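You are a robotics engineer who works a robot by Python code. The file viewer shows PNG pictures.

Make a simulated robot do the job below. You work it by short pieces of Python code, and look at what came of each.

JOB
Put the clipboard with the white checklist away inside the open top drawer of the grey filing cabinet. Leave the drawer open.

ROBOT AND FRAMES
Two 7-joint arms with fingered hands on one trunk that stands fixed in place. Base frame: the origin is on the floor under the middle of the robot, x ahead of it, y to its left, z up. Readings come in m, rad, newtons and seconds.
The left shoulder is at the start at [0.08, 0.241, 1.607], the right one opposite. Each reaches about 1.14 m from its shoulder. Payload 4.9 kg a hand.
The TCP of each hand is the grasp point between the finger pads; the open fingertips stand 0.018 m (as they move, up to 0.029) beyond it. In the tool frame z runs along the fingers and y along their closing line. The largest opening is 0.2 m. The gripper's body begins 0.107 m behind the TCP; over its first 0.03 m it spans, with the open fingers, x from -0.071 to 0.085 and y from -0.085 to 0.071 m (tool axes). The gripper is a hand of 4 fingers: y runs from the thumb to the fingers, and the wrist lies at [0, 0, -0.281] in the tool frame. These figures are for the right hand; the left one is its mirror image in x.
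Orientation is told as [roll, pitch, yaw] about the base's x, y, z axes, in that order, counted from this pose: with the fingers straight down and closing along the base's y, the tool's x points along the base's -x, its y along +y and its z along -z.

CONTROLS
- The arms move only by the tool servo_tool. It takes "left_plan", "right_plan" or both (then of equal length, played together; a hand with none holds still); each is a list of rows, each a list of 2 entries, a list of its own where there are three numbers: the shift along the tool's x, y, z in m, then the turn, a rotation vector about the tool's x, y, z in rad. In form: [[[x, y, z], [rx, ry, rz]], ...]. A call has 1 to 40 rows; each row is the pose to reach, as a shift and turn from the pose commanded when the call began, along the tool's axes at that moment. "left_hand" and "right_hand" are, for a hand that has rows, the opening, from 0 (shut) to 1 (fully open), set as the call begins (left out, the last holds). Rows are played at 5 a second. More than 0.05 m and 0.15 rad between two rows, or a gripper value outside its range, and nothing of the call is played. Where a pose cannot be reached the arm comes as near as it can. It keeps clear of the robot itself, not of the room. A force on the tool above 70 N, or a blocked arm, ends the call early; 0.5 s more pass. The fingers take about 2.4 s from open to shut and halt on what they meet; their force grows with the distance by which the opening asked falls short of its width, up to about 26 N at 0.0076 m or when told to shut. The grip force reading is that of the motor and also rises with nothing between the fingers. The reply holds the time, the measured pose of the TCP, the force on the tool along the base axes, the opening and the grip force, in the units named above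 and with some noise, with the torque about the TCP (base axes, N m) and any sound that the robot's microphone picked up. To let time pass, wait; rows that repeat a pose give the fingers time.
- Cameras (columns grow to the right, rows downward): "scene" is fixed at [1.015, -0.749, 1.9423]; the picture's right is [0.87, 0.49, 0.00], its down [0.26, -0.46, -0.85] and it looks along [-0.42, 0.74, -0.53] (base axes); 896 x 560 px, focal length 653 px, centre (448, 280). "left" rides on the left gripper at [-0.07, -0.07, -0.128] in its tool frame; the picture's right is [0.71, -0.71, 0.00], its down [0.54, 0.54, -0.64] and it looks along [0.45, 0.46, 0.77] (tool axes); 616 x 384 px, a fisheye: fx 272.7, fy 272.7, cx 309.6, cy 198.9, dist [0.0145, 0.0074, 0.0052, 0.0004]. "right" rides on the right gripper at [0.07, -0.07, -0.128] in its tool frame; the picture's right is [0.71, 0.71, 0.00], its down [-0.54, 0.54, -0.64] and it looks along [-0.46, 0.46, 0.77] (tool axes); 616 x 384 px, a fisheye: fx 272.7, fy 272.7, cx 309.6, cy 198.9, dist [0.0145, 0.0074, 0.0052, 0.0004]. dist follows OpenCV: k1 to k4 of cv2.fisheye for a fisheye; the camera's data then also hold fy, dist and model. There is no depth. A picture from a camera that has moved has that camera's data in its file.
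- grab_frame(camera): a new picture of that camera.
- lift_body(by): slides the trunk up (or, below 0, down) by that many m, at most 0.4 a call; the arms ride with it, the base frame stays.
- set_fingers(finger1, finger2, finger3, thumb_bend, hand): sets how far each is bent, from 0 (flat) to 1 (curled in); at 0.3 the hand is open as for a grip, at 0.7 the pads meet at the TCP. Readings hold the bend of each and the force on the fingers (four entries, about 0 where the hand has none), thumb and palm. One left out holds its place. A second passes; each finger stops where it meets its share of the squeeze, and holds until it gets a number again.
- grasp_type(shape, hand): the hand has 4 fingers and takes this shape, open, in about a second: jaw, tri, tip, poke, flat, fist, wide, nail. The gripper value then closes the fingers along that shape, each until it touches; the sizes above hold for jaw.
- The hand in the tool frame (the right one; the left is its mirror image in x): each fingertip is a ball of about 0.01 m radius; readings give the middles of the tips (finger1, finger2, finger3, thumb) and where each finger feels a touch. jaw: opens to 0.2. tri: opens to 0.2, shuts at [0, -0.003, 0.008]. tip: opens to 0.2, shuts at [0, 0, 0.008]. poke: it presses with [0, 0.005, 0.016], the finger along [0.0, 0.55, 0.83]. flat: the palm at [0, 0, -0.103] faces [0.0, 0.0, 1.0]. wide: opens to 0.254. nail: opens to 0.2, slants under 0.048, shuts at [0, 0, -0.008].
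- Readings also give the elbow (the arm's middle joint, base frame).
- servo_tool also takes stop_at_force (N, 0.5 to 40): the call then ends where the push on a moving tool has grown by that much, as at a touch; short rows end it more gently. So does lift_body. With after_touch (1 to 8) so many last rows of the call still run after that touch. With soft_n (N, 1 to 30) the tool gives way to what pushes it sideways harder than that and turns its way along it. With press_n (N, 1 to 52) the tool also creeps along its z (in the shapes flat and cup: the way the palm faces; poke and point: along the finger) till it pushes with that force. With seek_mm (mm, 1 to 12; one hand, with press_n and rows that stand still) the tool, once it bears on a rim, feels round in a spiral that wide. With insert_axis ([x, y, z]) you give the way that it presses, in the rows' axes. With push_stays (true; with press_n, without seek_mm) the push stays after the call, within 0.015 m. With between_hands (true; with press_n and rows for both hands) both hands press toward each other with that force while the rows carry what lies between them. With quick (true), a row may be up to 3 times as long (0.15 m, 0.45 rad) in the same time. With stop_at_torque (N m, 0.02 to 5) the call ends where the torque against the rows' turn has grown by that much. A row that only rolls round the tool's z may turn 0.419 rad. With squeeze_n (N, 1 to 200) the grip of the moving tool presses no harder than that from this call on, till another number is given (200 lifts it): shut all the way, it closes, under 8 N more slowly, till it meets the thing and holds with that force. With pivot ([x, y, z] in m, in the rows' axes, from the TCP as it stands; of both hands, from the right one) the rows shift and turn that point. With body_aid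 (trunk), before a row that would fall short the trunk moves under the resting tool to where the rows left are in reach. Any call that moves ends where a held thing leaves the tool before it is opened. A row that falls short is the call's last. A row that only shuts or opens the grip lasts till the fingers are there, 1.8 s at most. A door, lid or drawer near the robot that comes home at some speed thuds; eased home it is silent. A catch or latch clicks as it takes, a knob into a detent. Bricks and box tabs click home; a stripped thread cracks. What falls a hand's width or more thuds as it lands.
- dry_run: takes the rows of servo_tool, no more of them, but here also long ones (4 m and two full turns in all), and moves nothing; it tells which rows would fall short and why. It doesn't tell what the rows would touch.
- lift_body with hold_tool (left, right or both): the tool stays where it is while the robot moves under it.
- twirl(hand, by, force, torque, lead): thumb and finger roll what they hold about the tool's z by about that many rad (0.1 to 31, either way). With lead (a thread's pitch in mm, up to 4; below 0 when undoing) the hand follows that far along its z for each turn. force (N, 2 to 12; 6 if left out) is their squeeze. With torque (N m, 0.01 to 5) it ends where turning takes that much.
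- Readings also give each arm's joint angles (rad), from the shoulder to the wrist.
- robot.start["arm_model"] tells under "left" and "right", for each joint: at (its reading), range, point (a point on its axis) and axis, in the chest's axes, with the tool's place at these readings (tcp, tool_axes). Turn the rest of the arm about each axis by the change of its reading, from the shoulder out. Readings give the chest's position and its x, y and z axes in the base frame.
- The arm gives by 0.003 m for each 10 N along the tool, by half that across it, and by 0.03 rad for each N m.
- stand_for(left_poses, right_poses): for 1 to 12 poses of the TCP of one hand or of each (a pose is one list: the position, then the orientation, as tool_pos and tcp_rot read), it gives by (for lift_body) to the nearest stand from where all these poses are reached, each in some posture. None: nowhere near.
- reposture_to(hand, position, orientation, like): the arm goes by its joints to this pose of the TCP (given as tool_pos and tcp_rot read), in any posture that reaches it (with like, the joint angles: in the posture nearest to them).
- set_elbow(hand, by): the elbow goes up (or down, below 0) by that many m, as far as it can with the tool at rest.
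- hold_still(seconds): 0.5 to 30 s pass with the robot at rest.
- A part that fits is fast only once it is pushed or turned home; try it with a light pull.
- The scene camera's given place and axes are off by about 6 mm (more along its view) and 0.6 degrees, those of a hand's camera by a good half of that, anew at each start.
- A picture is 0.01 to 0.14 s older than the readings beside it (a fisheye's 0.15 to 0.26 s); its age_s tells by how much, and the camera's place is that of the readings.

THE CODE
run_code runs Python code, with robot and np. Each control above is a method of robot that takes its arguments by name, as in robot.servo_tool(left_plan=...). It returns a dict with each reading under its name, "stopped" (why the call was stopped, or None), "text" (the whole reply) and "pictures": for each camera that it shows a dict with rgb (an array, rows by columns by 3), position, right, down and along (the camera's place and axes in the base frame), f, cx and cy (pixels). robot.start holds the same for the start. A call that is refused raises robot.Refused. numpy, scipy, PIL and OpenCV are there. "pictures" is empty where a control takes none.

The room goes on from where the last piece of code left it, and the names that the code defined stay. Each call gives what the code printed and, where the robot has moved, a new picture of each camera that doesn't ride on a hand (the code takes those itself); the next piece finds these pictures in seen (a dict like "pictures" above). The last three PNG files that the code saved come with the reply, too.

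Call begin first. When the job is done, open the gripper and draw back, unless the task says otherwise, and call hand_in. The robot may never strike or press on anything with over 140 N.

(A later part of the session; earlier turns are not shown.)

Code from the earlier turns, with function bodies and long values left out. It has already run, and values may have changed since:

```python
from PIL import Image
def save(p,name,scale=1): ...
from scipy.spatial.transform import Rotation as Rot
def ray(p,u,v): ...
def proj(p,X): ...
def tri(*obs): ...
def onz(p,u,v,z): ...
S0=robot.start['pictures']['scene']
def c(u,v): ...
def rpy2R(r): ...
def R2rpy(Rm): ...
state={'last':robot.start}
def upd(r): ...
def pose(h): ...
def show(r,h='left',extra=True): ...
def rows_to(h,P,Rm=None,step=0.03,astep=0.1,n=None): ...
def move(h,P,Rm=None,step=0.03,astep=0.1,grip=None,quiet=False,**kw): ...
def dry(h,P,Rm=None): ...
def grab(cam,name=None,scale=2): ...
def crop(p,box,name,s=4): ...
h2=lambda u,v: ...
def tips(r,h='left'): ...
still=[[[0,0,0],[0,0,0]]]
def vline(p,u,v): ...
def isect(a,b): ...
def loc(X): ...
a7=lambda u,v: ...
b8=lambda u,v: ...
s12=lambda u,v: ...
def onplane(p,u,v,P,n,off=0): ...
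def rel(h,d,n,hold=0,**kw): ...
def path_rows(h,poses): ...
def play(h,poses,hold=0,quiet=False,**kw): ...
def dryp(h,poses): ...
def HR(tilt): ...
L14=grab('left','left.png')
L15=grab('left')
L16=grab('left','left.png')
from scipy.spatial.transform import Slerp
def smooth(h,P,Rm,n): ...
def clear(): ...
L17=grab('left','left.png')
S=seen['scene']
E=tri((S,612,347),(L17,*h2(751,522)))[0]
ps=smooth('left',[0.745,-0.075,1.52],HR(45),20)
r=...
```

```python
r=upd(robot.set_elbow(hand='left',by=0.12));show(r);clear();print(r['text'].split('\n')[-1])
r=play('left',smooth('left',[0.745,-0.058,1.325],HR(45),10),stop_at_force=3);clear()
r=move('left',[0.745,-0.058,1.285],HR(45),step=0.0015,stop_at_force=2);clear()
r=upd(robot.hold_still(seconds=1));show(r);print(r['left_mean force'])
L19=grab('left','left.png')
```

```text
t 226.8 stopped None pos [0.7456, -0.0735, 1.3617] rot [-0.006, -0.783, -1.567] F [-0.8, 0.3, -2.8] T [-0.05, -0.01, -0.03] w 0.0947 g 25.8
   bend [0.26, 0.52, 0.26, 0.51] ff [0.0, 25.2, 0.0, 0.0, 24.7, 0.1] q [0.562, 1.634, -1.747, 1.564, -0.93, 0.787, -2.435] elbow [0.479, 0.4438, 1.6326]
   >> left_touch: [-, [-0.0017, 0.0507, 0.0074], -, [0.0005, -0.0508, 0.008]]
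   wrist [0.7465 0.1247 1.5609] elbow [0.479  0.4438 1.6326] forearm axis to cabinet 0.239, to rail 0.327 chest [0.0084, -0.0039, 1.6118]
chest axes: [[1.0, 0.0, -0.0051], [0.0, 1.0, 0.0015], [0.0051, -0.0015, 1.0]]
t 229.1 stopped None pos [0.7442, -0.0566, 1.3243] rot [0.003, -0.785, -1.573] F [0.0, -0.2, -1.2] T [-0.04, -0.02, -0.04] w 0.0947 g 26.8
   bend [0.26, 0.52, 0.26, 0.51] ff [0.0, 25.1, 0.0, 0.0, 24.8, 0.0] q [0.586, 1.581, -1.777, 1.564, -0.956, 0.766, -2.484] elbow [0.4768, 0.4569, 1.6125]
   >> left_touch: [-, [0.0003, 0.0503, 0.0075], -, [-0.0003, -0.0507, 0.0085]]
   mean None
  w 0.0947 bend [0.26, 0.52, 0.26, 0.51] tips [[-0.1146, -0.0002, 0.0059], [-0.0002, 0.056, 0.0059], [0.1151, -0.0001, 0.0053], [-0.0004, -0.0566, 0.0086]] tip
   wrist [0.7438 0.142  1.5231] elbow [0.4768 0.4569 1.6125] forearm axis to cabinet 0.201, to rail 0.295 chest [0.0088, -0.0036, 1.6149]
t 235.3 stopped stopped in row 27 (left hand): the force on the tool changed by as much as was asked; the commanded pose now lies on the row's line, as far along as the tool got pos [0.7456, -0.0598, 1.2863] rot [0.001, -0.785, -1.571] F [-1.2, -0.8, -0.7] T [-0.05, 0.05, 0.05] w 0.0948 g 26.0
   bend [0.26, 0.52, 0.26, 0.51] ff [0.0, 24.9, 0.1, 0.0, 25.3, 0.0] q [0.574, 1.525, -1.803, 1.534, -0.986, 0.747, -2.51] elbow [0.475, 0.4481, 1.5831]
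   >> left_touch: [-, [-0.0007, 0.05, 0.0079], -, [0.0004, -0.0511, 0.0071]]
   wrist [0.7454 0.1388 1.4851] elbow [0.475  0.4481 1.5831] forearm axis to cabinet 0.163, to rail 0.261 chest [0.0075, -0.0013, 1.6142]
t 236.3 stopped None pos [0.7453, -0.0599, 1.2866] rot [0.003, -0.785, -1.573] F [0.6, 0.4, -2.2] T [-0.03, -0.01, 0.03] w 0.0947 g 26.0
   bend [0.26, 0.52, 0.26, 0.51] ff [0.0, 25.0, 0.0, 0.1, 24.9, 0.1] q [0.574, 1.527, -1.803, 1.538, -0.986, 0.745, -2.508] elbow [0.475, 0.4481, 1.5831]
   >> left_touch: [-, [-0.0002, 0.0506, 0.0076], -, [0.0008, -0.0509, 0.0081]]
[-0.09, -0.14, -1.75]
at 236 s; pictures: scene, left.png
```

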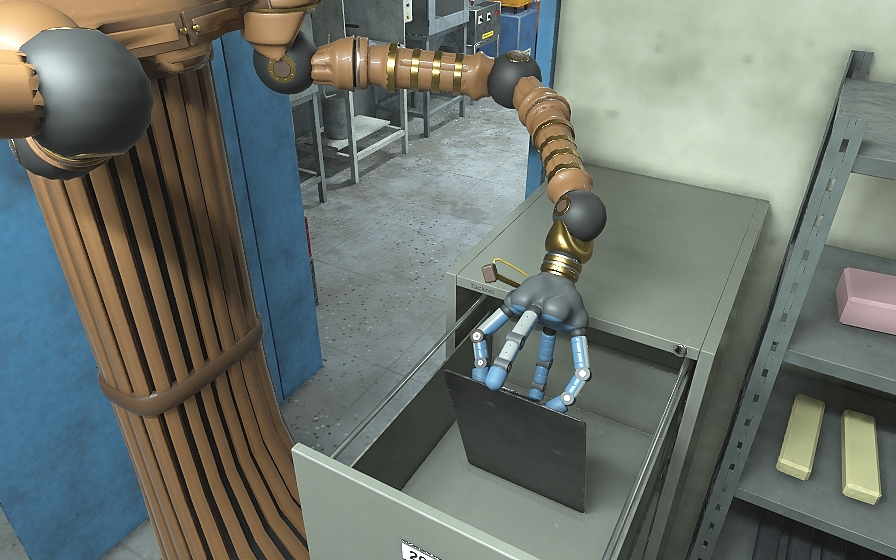

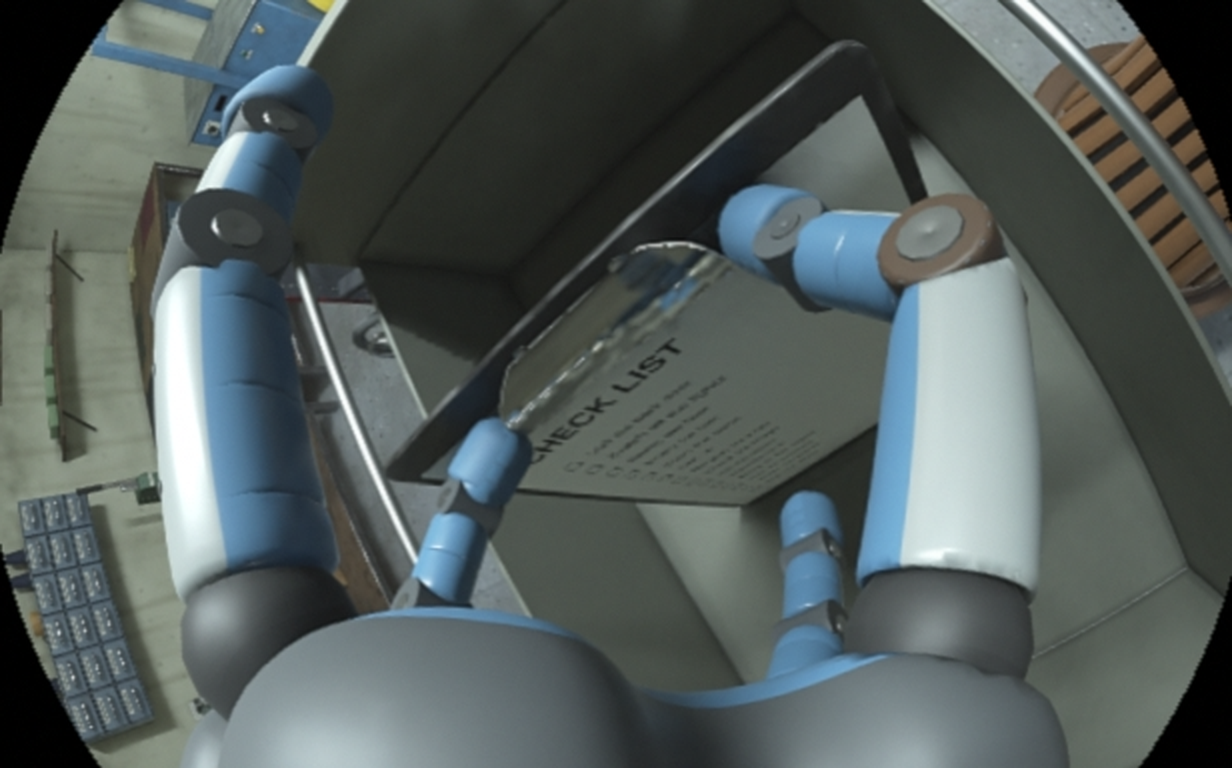

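```python
S=seen['scene']
E=tri((S,584,513),(L19,*h2(742,506)));print('edge',E)
p,Rm=pose('left'); Pv=p+0.008*Rm[:,2]; print('pivot',Pv)
Lb=0.2945
a0=np.arccos((E[0][1]-0.003-Pv[1])/Lb); F=np.array([0.745,Pv[1]+Lb*np.cos(a0),Pv[2]-Lb*np.sin(a0)]); print(np.degrees(a0),F)
def tcp(Pv,t): return Pv-0.008*HR(t)[:,2]
ps=[]
N=30
for i in range(1,N+1):
    s=i/N; a=a0+(np.radians(55)-a0)*s; t=45-4*s
    ps.append((tcp(F+Lb*np.array([0,-np.cos(a),np.sin(a)]),t),HR(t)))
print(ps[-1][0])
d=dryp('left',ps)
if 'every row is in reach' in d['text'] and abs(F[2]-0.997)<0.012:
    r=play('left',ps,stop_at_force=6);clear()
    r=upd(robot.hold_still(seconds=1));show(r);print(r['left_mean force'])
    L20=grab('left','left.png')
```

```text
edge (array([0.852 , 0.0106, 1.0018]), [0.0009, 0.0009])
pivot [ 0.7453 -0.0656  1.2809]
75.62565105141698 [0.745  0.0076 0.9957]
[ 0.745  -0.1561  1.2429]
every row is in reach
left fingertips at the last pose, as now bent (base frame): [[0.745, -0.246, 1.313], [0.801, -0.16, 1.236], [0.746, -0.073, 1.162], [0.688, -0.161, 1.236]]
t 242.8 stopped None pos [0.7433, -0.1568, 1.2427] rot [-0.005, -0.715, -1.571] F [-0.1, 0.4, -1.6] T [0.17, -0.04, 0.0] w 0.0948 g 25.8
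   bend [0.26, 0.52, 0.26, 0.51] ff [0.0, 24.6, 0.0, 0.1, 24.6, 0.0] q [0.353, 1.515, -1.861, 1.412, -1.059, 0.691, -2.381] elbow [0.5131, 0.3584, 1.5745]
   >> left_touch: [-, [-0.0002, 0.0498, 0.0071], -, [0.0005, -0.0504, 0.0083]]
   mean None
  w 0.0948 bend [0.26, 0.52, 0.26, 0.51] tips [[-0.1146, -0.0002, 0.0059], [0.0003, 0.056, 0.007], [0.1151, -0.0001, 0.0053], [-0.0004, -0.0566, 0.0086]] tip
   wrist [0.7447 0.0274 1.4549] elbow [0.5131 0.3584 1.5745] forearm axis to cabinet 0.156, to rail 0.243 chest [0.0086, -0.0027, 1.6129]
t 243.8 stopped None pos [0.7434, -0.1567, 1.243] rot [-0.003, -0.715, -1.571] F [0.1, 0.9, -1.5] T [0.11, -0.09, -0.07] w 0.0947 g 25.5
   bend [0.26, 0.52, 0.26, 0.51] ff [0.0, 24.6, 0.0, 0.1, 24.6, 0.0] q [0.353, 1.515, -1.861, 1.412, -1.061, 0.689, -2.382] elbow [0.5131, 0.3584, 1.5745]
   >> left_touch: [-, [0.0, 0.0503, 0.0073], -, [0.0, -0.0504, 0.0076]]
[-0.04, 0.04, -0.79]
at 244 s; pictures: scene, left.png
```

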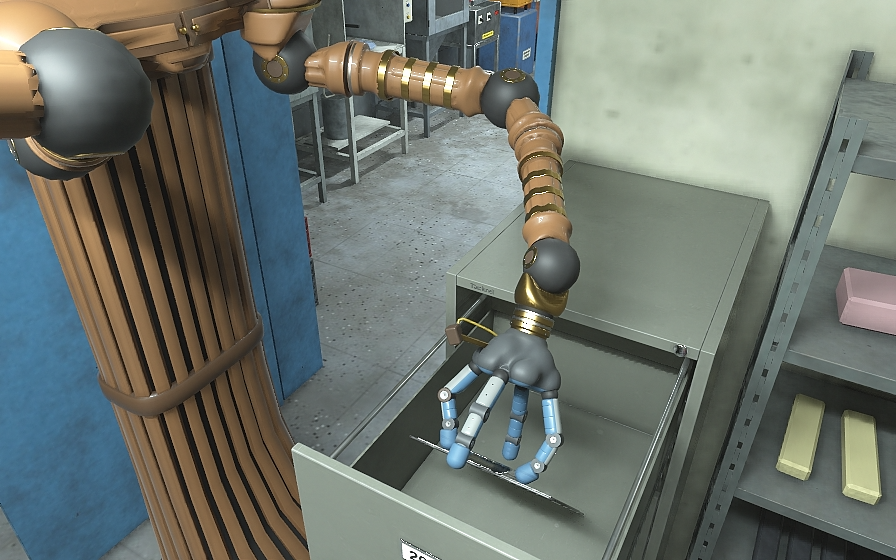

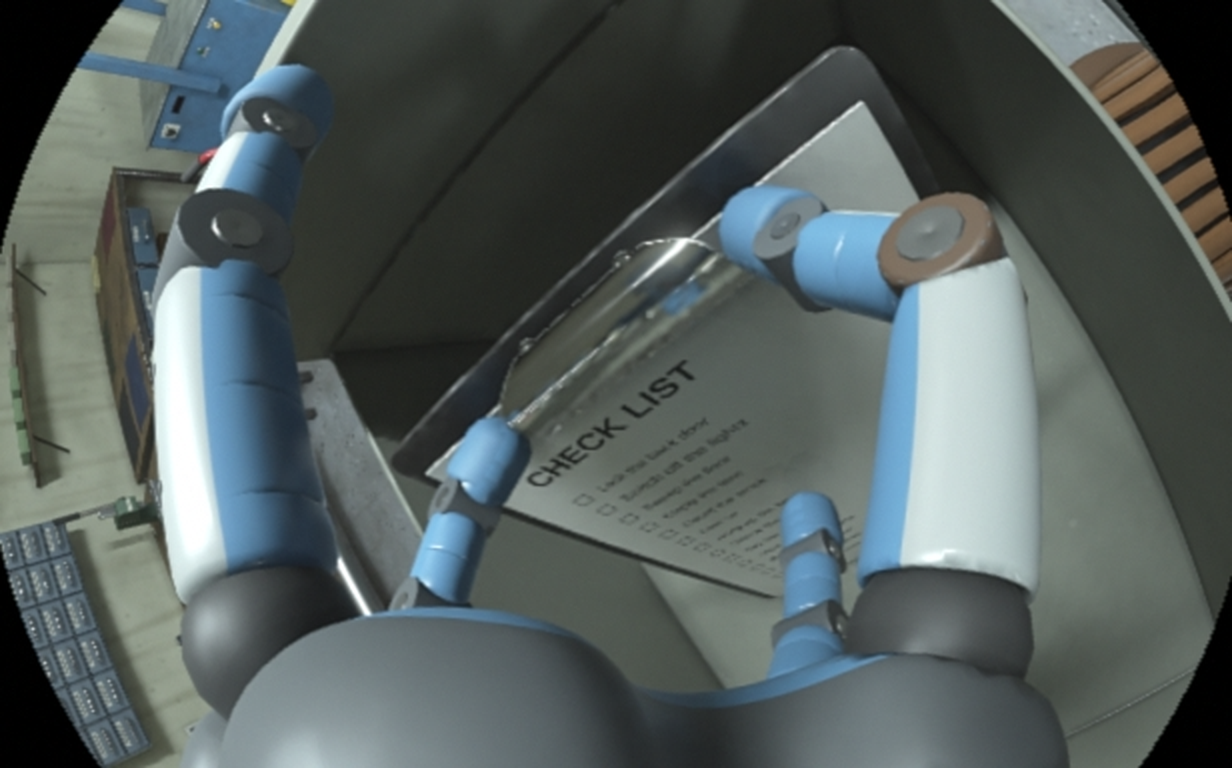

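```python
def lay(a):
    y=np.interp(a,[2.8,30,42,50,55],[-0.125,-0.138,-0.156,-0.166,-0.162])
    t=max(0,a-14)
    return tcp(np.array([0.745,y,F[2]+Lb*np.sin(np.radians(a))]),t),HR(t)
ps=[lay(a) for a in np.linspace(55,30,31)[1:]]
d=dryp('left',ps)
if 'every row is in reach' in d['text']:
    r=play('left',ps,stop_at_force=7);clear()
    r=upd(robot.hold_still(seconds=1));show(r);print(r['left_mean force'])
    L21=grab('left','left.png')
    d=dryp('left',[lay(a) for a in np.linspace(30,2.8,21)[1:]])
```

```text
every row is in reach
left fingertips at the last pose, as now bent (base frame): [[0.747, -0.247, 1.175], [0.803, -0.137, 1.143], [0.747, -0.026, 1.111], [0.69, -0.137, 1.141]]
t 250.3 stopped None pos [0.7465, -0.1341, 1.1484] rot [0.003, -0.279, -1.569] F [1.6, -0.8, -0.8] T [0.03, 0.13, -0.02] w 0.0947 g 26.0
   bend [0.26, 0.52, 0.26, 0.51] ff [0.0, 24.6, 0.0, 0.0, 24.3, 0.1] q [0.103, 1.611, -2.108, 1.25, -1.173, 0.833, -2.161] elbow [0.5278, 0.252, 1.6089]
   >> left_touch: [-, [-0.001, 0.0492, 0.0082], -, [0.0002, -0.0506, 0.0085]]
   mean None
  w 0.0947 bend [0.26, 0.52, 0.26, 0.51] tips [[-0.1146, -0.0002, 0.0059], [-0.0007, 0.0566, 0.0085], [0.1151, -0.0001, 0.0053], [-0.0004, -0.0566, 0.0086]] tip
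   wrist [ 0.7455 -0.0567  1.4185] elbow [0.5278 0.252  1.6089] forearm axis to cabinet 0.175, to rail 0.224 chest [0.0077, -0.0038, 1.6143]
t 251.3 stopped None pos [0.7467, -0.134, 1.1485] rot [0.003, -0.279, -1.571] F [-0.2, -0.4, -0.7] T [-0.02, 0.09, -0.04] w 0.0947 g 25.9
   bend [0.26, 0.52, 0.26, 0.51] ff [0.0, 24.4, 0.0, 0.1, 24.3, 0.0] q [0.103, 1.609, -2.108, 1.25, -1.173, 0.834, -2.164] elbow [0.5278, 0.252, 1.6089]
   >> left_touch: [-, [0.0, 0.0503, 0.0073], -, [0.0003, -0.0494, 0.0076]]
[0.19, -0.34, -1.08]
every row is in reach
left fingertips at the last pose, as now bent (base frame): [[0.746, -0.242, 1.013], [0.802, -0.126, 1.011], [0.746, -0.012, 1.012], [0.689, -0.127, 1.011]]
at 251 s; pictures: scene, left.png
```

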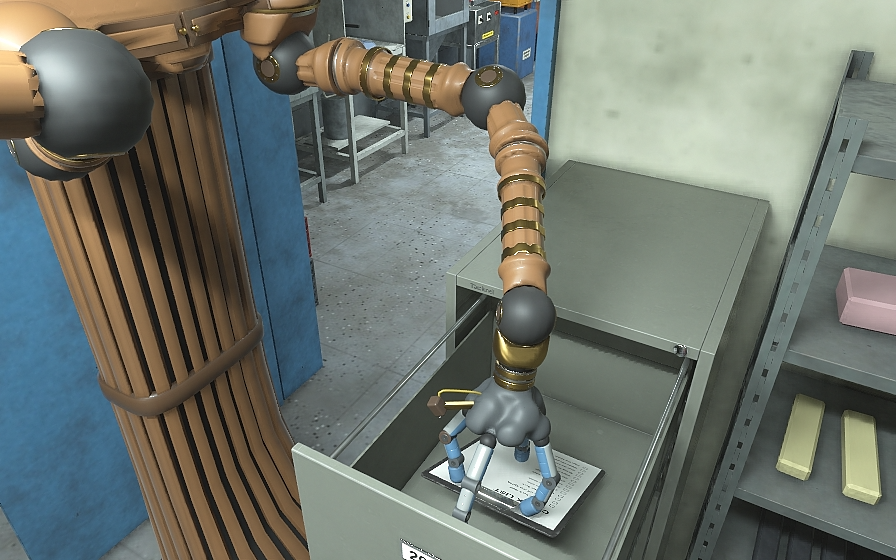

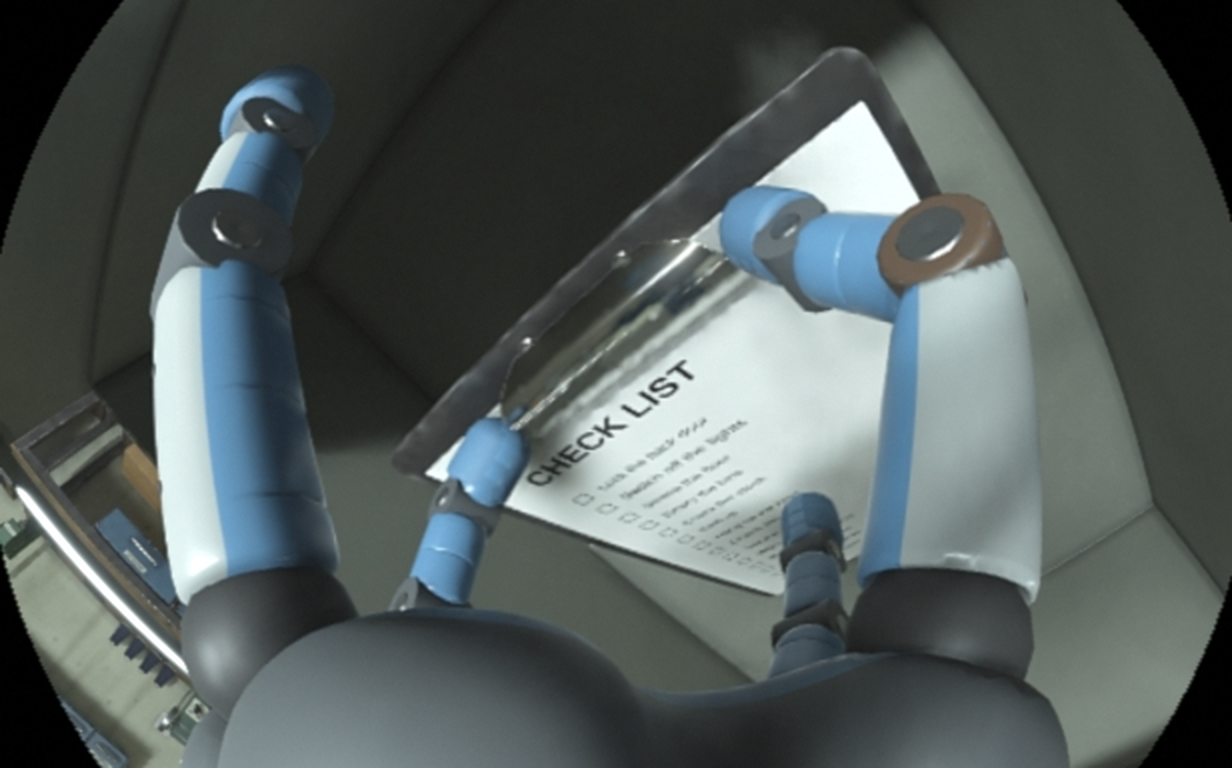

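```python
def lay(a):
    y=np.interp(a,[6,30],[-0.112,-0.138]); t=max(0,a-14)
    return tcp(np.array([0.745,y,F[2]+Lb*np.sin(np.radians(a))]),t),HR(t)
ps=[lay(a) for a in np.linspace(30,6,25)[1:]]
r=play('left',ps,stop_at_force=6);clear()
if r['stopped'] is None:
    r=move('left',[0.745,-0.112,1.008],HR(0),step=0.001,stop_at_force=3);clear()
r=upd(robot.hold_still(seconds=1));show(r);print(r['left_mean force'])
L22=grab('left','left.png')
```

```text
t 257.0 stopped None pos [0.7461, -0.1127, 1.035] rot [0.001, -0.003, -1.571] F [-0.2, 0.1, -0.7] T [0.04, -0.02, -0.01] w 0.0943 g 26.3
   bend [0.26, 0.52, 0.26, 0.51] ff [0.0, 24.2, 0.1, 0.1, 24.4, 0.0] q [-0.096, 1.438, -2.196, 0.942, -1.288, 0.984, -2.145] elbow [0.516, 0.1681, 1.5364]
   >> left_touch: [-, [-0.0013, 0.0498, 0.0075], -, [-0.0002, -0.0498, 0.008]]
   mean None
  w 0.0943 bend [0.26, 0.52, 0.26, 0.51] tips [[-0.1146, -0.0002, 0.0059], [0.0002, 0.0565, 0.0088], [0.1151, -0.0001, 0.0053], [-0.0004, -0.0566, 0.0086]] tip
   wrist [ 0.7458 -0.1119  1.316 ] elbow [0.516  0.1681 1.5364] forearm axis to cabinet 0.139, to rail 0.151 chest [0.0085, -0.0039, 1.6207]
t 261.7 stopped stopped in row 21 (left hand): the force on the tool changed by as much as was asked; the commanded pose now lies on the row's line, as far along as the tool got pos [0.745, -0.1126, 1.017] rot [0.001, -0.003, -1.571] F [-0.4, 0.4, -0.2] T [0.05, -0.04, 0.02] w 0.0943 g 26.1
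   bend [0.26, 0.52, 0.26, 0.51] ff [0.0, 24.3, 0.1, 0.0, 24.4, 0.1] q [-0.11, 1.401, -2.196, 0.895, -1.292, 0.976, -2.166] elbow [0.5086, 0.1606, 1.5212]
   >> left_touch: [-, [0.0006, 0.0501, 0.0083], -, [-0.0002, -0.0502, 0.0073]]
   wrist [ 0.7447 -0.1118  1.298 ] elbow [0.5086 0.1606 1.5212] forearm axis to cabinet 0.128, to rail 0.136 chest [0.0085, -0.0039, 1.6207]
t 262.7 stopped None pos [0.745, -0.1125, 1.017] rot [-0.003, -0.003, -1.568] F [-0.8, 0.4, -1.5] T [0.11, -0.02, 0.05] w 0.0948 g 26.1
   bend [0.26, 0.52, 0.26, 0.51] ff [0.0, 24.3, 0.0, 0.0, 24.4, 0.1] q [-0.112, 1.401, -2.196, 0.895, -1.292, 0.976, -2.164] elbow [0.5086, 0.1606, 1.5212]
   >> left_touch: [-, [-0.0007, 0.0498, 0.0084], -, [-0.0001, -0.0502, 0.008]]
[0.07, 0.43, -1.23]
at 263 s; pictures: scene, left.png
```

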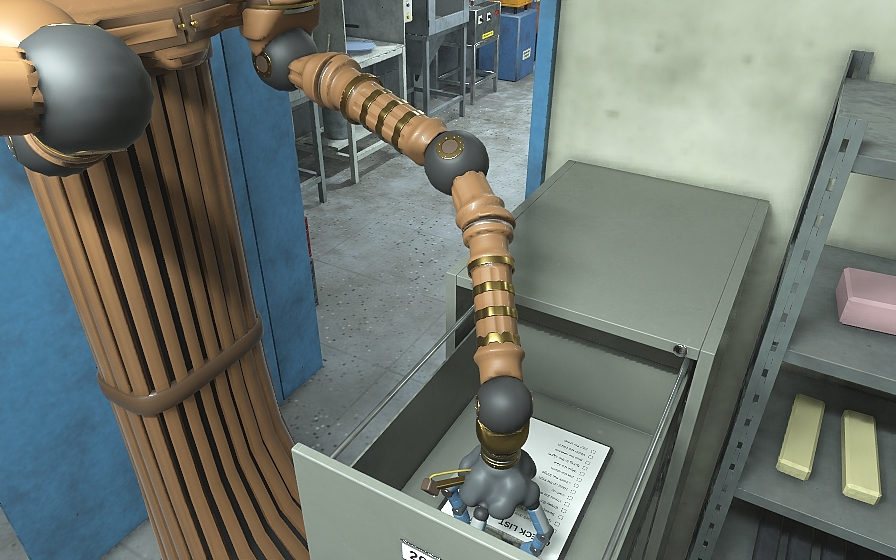

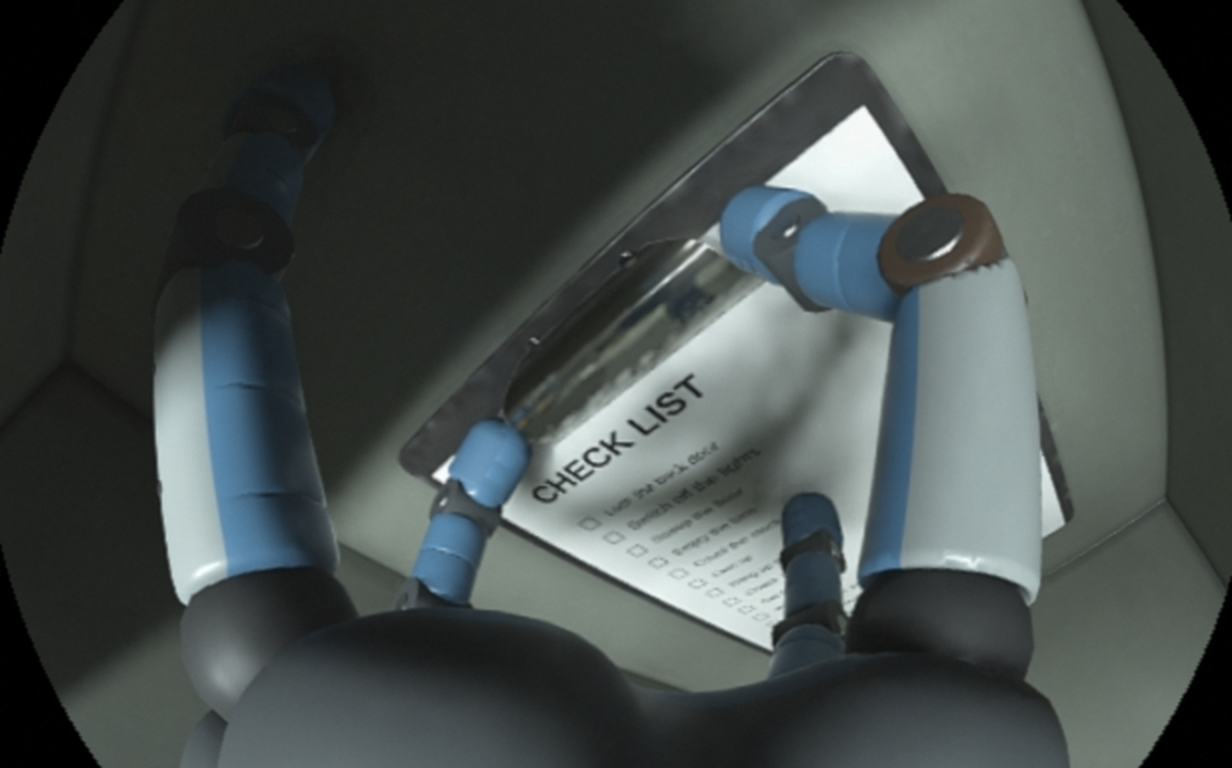

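```python
r=upd(robot.servo_tool(left_plan=still*6,left_hand=0.62));show(r);tips(r)
r=rel('left',[0,0,0.04],8,2,stop_at_force=5);clear()
L23=grab('left','left.png')
```

```text
t 265.1 stopped None pos [0.7448, -0.1125, 1.0166] rot [-0.003, -0.001, -1.568] F [-0.2, 1.0, 0.0] T [0.01, 0.01, 0.01] w 0.1236 g 0.1
   bend [0.0, 0.45, 0.0, 0.45] ff [0.0, 0.0, 0.0, 0.0, 0.0, 0.1] q [-0.112, 1.4, -2.196, 0.892, -1.29, 0.977, -2.166] elbow [0.5086, 0.1606, 1.5212]
  w 0.1236 bend [0.0, 0.45, 0.0, 0.45] tips [[-0.1449, 0.0009, -0.013], [0.0005, 0.0719, 0.0079], [0.1439, 0.0007, -0.0111], [-0.0002, -0.0722, 0.0079]] tip
t 267.2 stopped None pos [0.7463, -0.112, 1.0573] rot [-0.003, -0.001, -1.568] F [-0.6, -1.0, 0.2] T [0.01, 0.01, -0.01] w 0.1236 g 0.2
   bend [0.0, 0.45, 0.0, 0.45] ff [0.0, 0.1, 0.0, 0.0, 0.1, 0.1] q [-0.079, 1.471, -2.185, 0.984, -1.29, 1.004, -2.124] elbow [0.5188, 0.1699, 1.5526]
   mean [-0.25, -0.31, -0.07]
  w 0.1236 bend [0.0, 0.45, 0.0, 0.45] tips [[-0.1449, 0.0009, -0.013], [0.0005, 0.0719, 0.0079], [0.1439, 0.0007, -0.0111], [-0.0002, -0.0722, 0.0079]] tip
   wrist [ 0.7471 -0.1117  1.3383] elbow [0.5188 0.1699 1.5526] forearm axis to cabinet 0.153, to rail 0.167 chest [0.0084, -0.0038, 1.6207]
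at 267 s; pictures: scene, left.png
```

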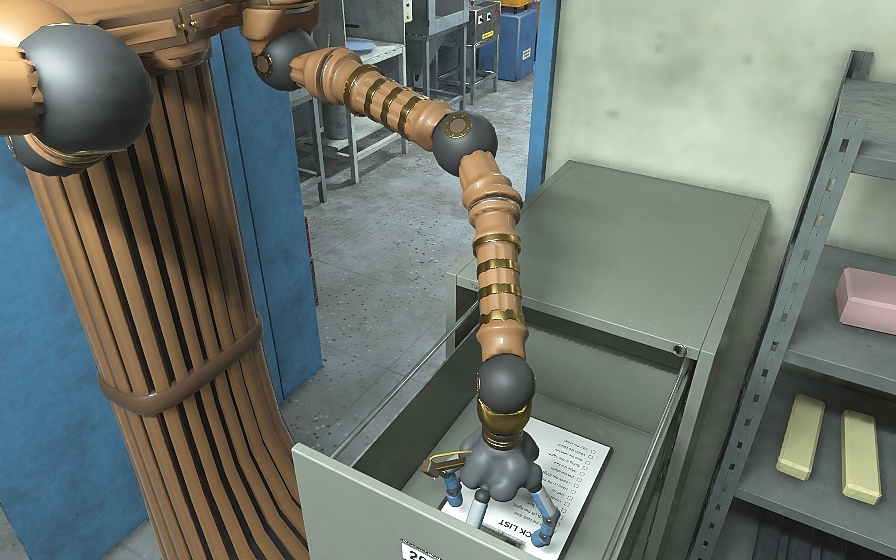

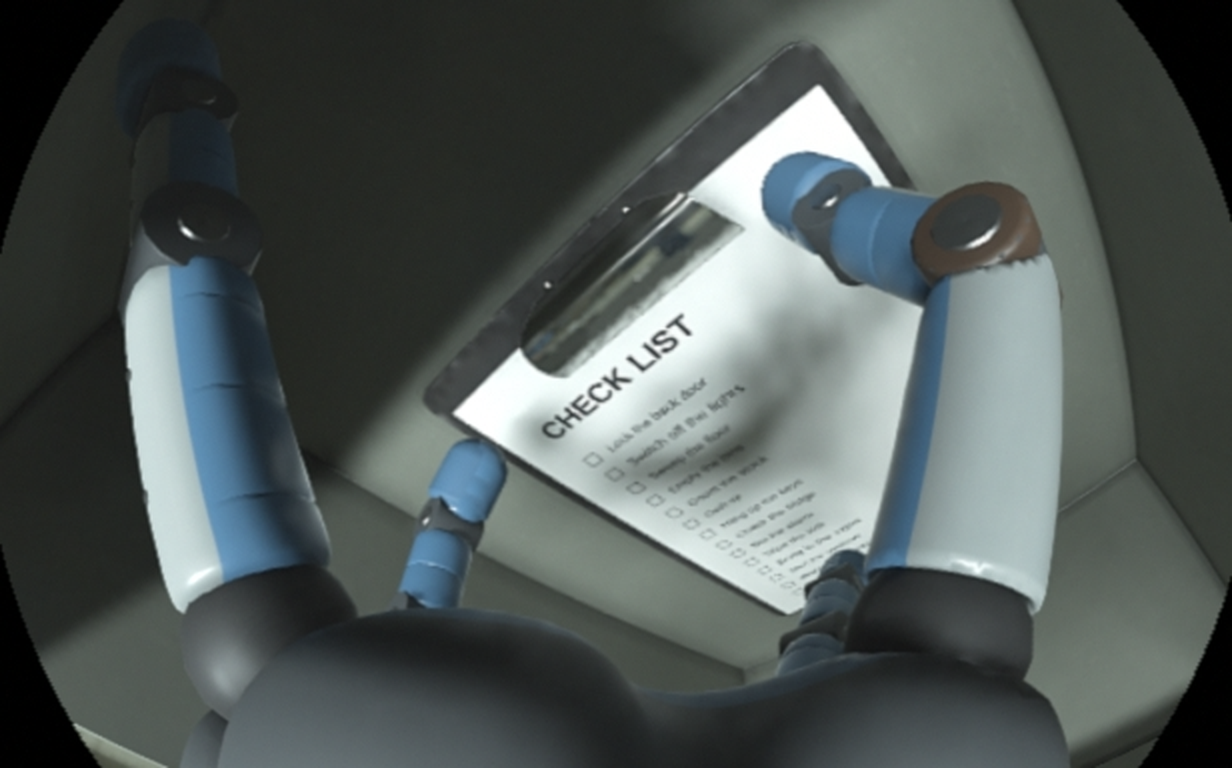

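```python
r=move('left',[0.745,-0.09,1.10],HR(0),step=0.01,stop_at_force=6);clear()
ps=smooth('left',[0.745,-0.09,1.48],HR(0),30)
if 'every row is in reach' in dryp('left',ps)['text']:
    r=play('left',ps,hold=2);clear()
L24=grab('left','left.png')
```

```text
t 269.5 stopped None pos [0.7442, -0.0915, 1.0996] rot [-0.002, -0.002, -1.57] F [0.2, 0.2, -1.0] T [-0.01, -0.01, 0.0] w 0.1236 g 0.1
   bend [0.0, 0.45, 0.0, 0.45] ff [0.0, 0.0, 0.0, 0.1, 0.0, 0.0] q [-0.005, 1.557, -2.18, 1.127, -1.295, 1.016, -2.08] elbow [0.526, 0.2037, 1.5902]
   wrist [ 0.7448 -0.0909  1.3806] elbow [0.526  0.2037 1.5902] forearm axis to cabinet 0.170, to rail 0.197 chest [0.0083, -0.0035, 1.6207]
every row is in reach
left fingertips at the last pose, as now bent (base frame): [[0.742, -0.235, 1.491], [0.813, -0.09, 1.472], [0.743, 0.054, 1.491], [0.67, -0.09, 1.471]]
t 276.3 stopped None pos [0.742, -0.0921, 1.4809] rot [0.006, 0.001, -1.575] F [-0.6, 0.5, -0.3] T [0.02, 0.0, 0.01] w 0.1237 g 0.0
   bend [0.0, 0.45, 0.0, 0.45] ff [0.0, 0.0, 0.1, 0.0, 0.0, 0.0] q [0.126, 1.967, -1.808, 1.251, -1.127, 1.48, -2.086] elbow [0.497, 0.2516, 1.7816]
   mean [-0.1, 0.07, -0.18]
  w 0.1237 bend [0.0, 0.45, 0.0, 0.45] tips [[-0.1449, 0.0009, -0.013], [0.0005, 0.0719, 0.0079], [0.1439, 0.0007, -0.0111], [-0.0002, -0.0722, 0.0079]] tip
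   wrist [ 0.7403 -0.0924  1.7619] elbow [0.497  0.2516 1.7816] forearm axis to cabinet 0.451, to rail 0.505 chest [0.0075, -0.0046, 1.6185]
at 276 s; pictures: scene, left.png
```

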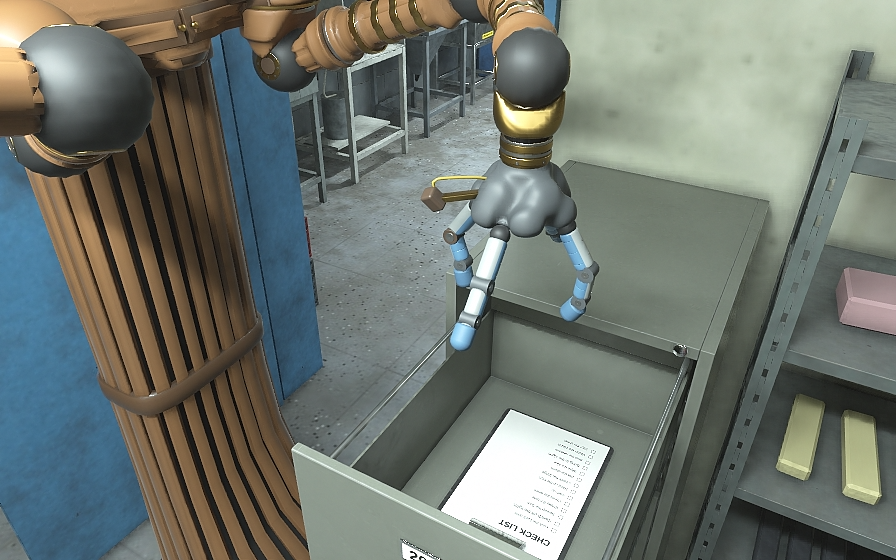

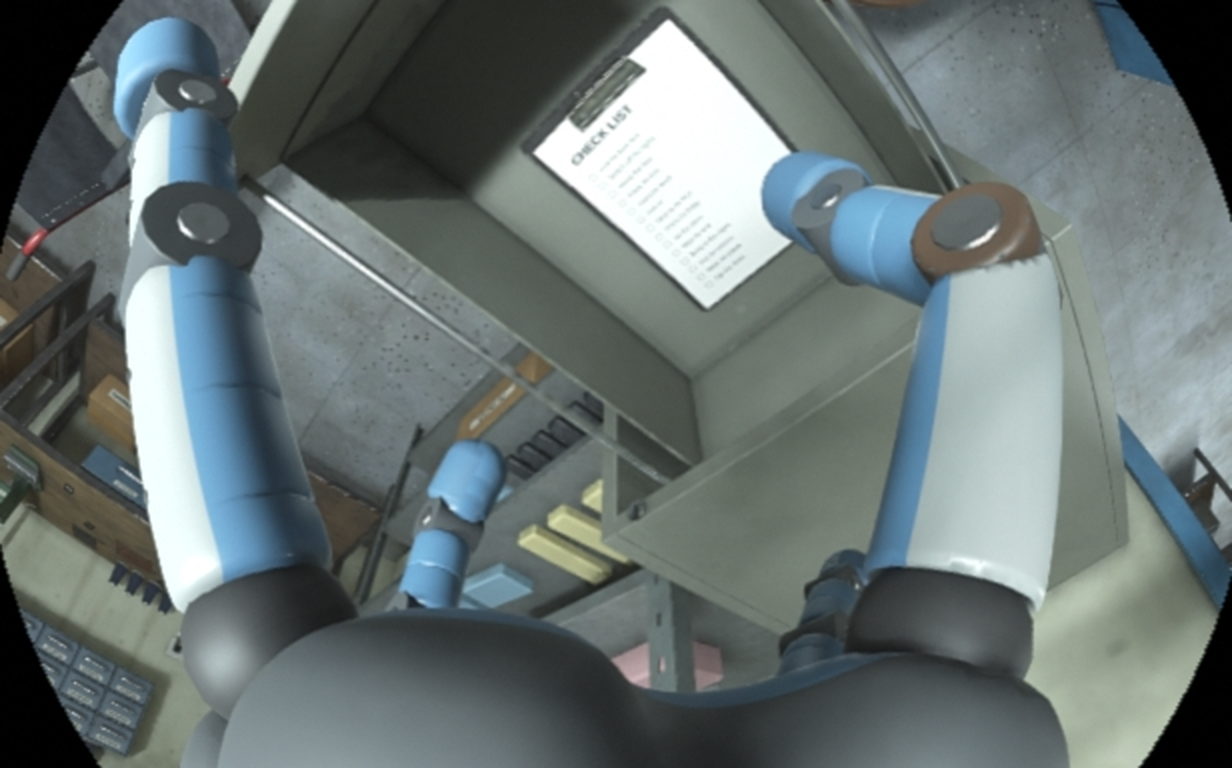

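```python
r=upd(robot.grasp_type(shape='jaw',hand='left'))
ps=smooth('left',[0.60,0.35,1.58],rpy2R([0,0,-0.5]),26)
if 'every row is in reach' in dryp('left',ps)['text']:
    r=play('left',ps,hold=2)
r=upd(robot.hold_still(seconds=2))
S=grab('scene')
Image.fromarray(np.hstack([S0['rgb'][260:560,270:730],S['rgb'][260:560,270:730]])).resize((1840,600),Image.LANCZOS).save('cmp.png')
```

```text
every row is in reach
left fingertips at the last pose, as now bent (base frame): [[0.699, 0.298, 1.571], [0.652, 0.447, 1.571], [0.503, 0.404, 1.572], [0.548, 0.256, 1.57]]
t 283.9 stopped None pos [0.601, 0.3532, 1.5807] rot [-0.003, 0.005, -0.494] F [-0.1, -0.3, 0.1] T [0.01, 0.0, 0.05] w 0.1996 g 0.1
   bend [0.3, 0.3, 0.3, 0.29] ff [0.1, 0.1, 0.0, 0.0, 0.0, 0.0] q [1.192, 1.988, -1.339, 1.862, -1.103, 1.656, -1.326] elbow [0.2641, 0.6035, 1.809]
   mean [-0.07, 0.05, -0.15]
  w 0.1996 bend [0.3, 0.3, 0.3, 0.29] tips [[-0.1096, 0.0001, 0.0085], [0.0003, 0.1099, 0.0094], [0.1095, -0.0002, 0.008], [-0.0001, -0.1093, 0.0085]] jaw
at 286 s; pictures: scene, cmp.png
```

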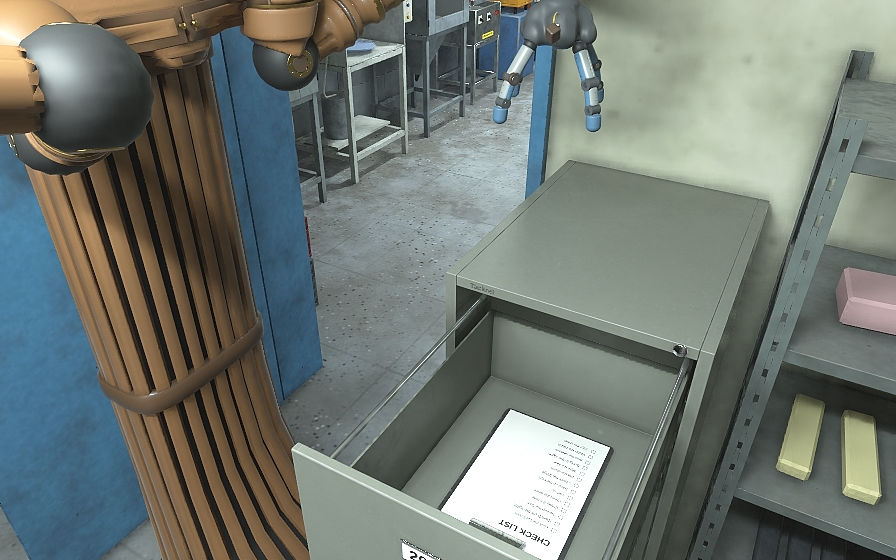

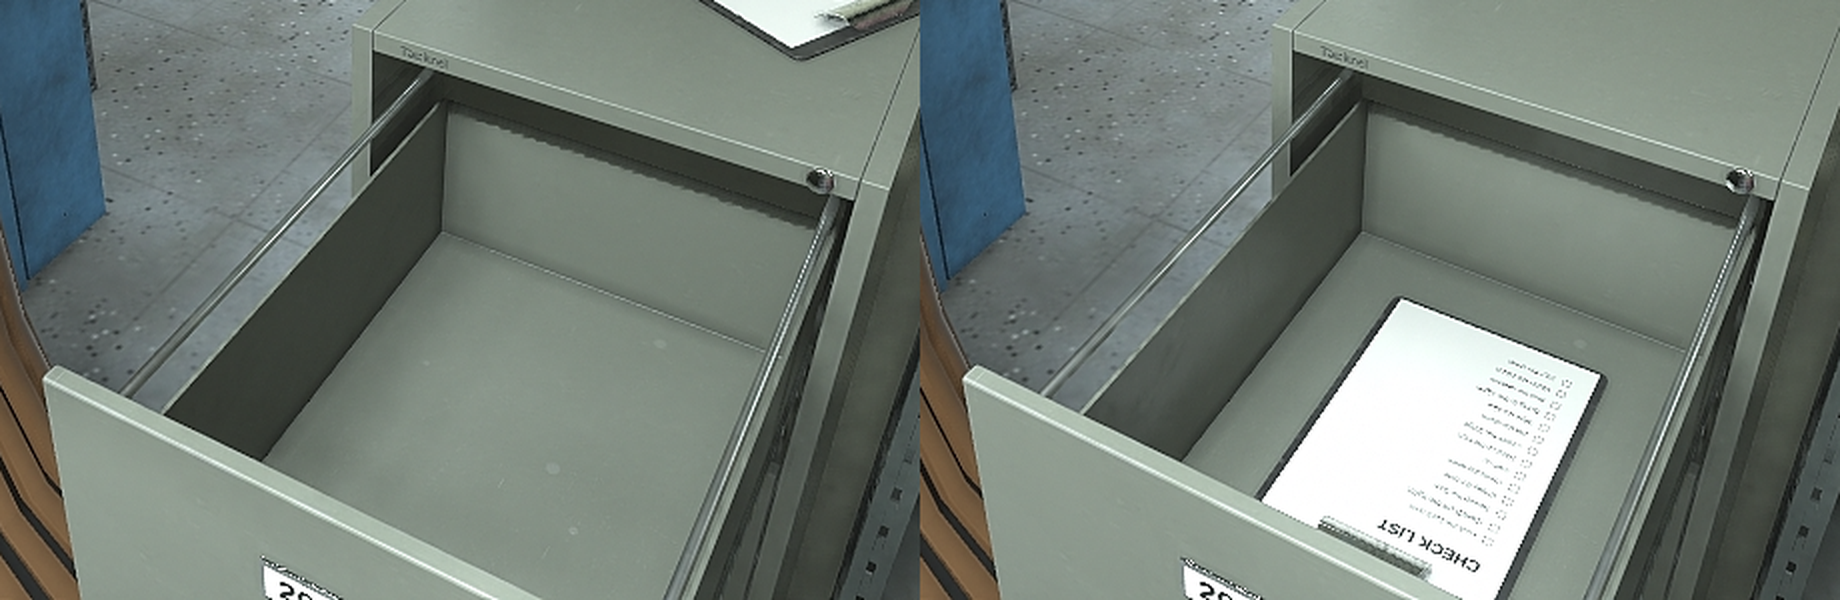

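Request:
hand_in()

```text
Handed in.
```

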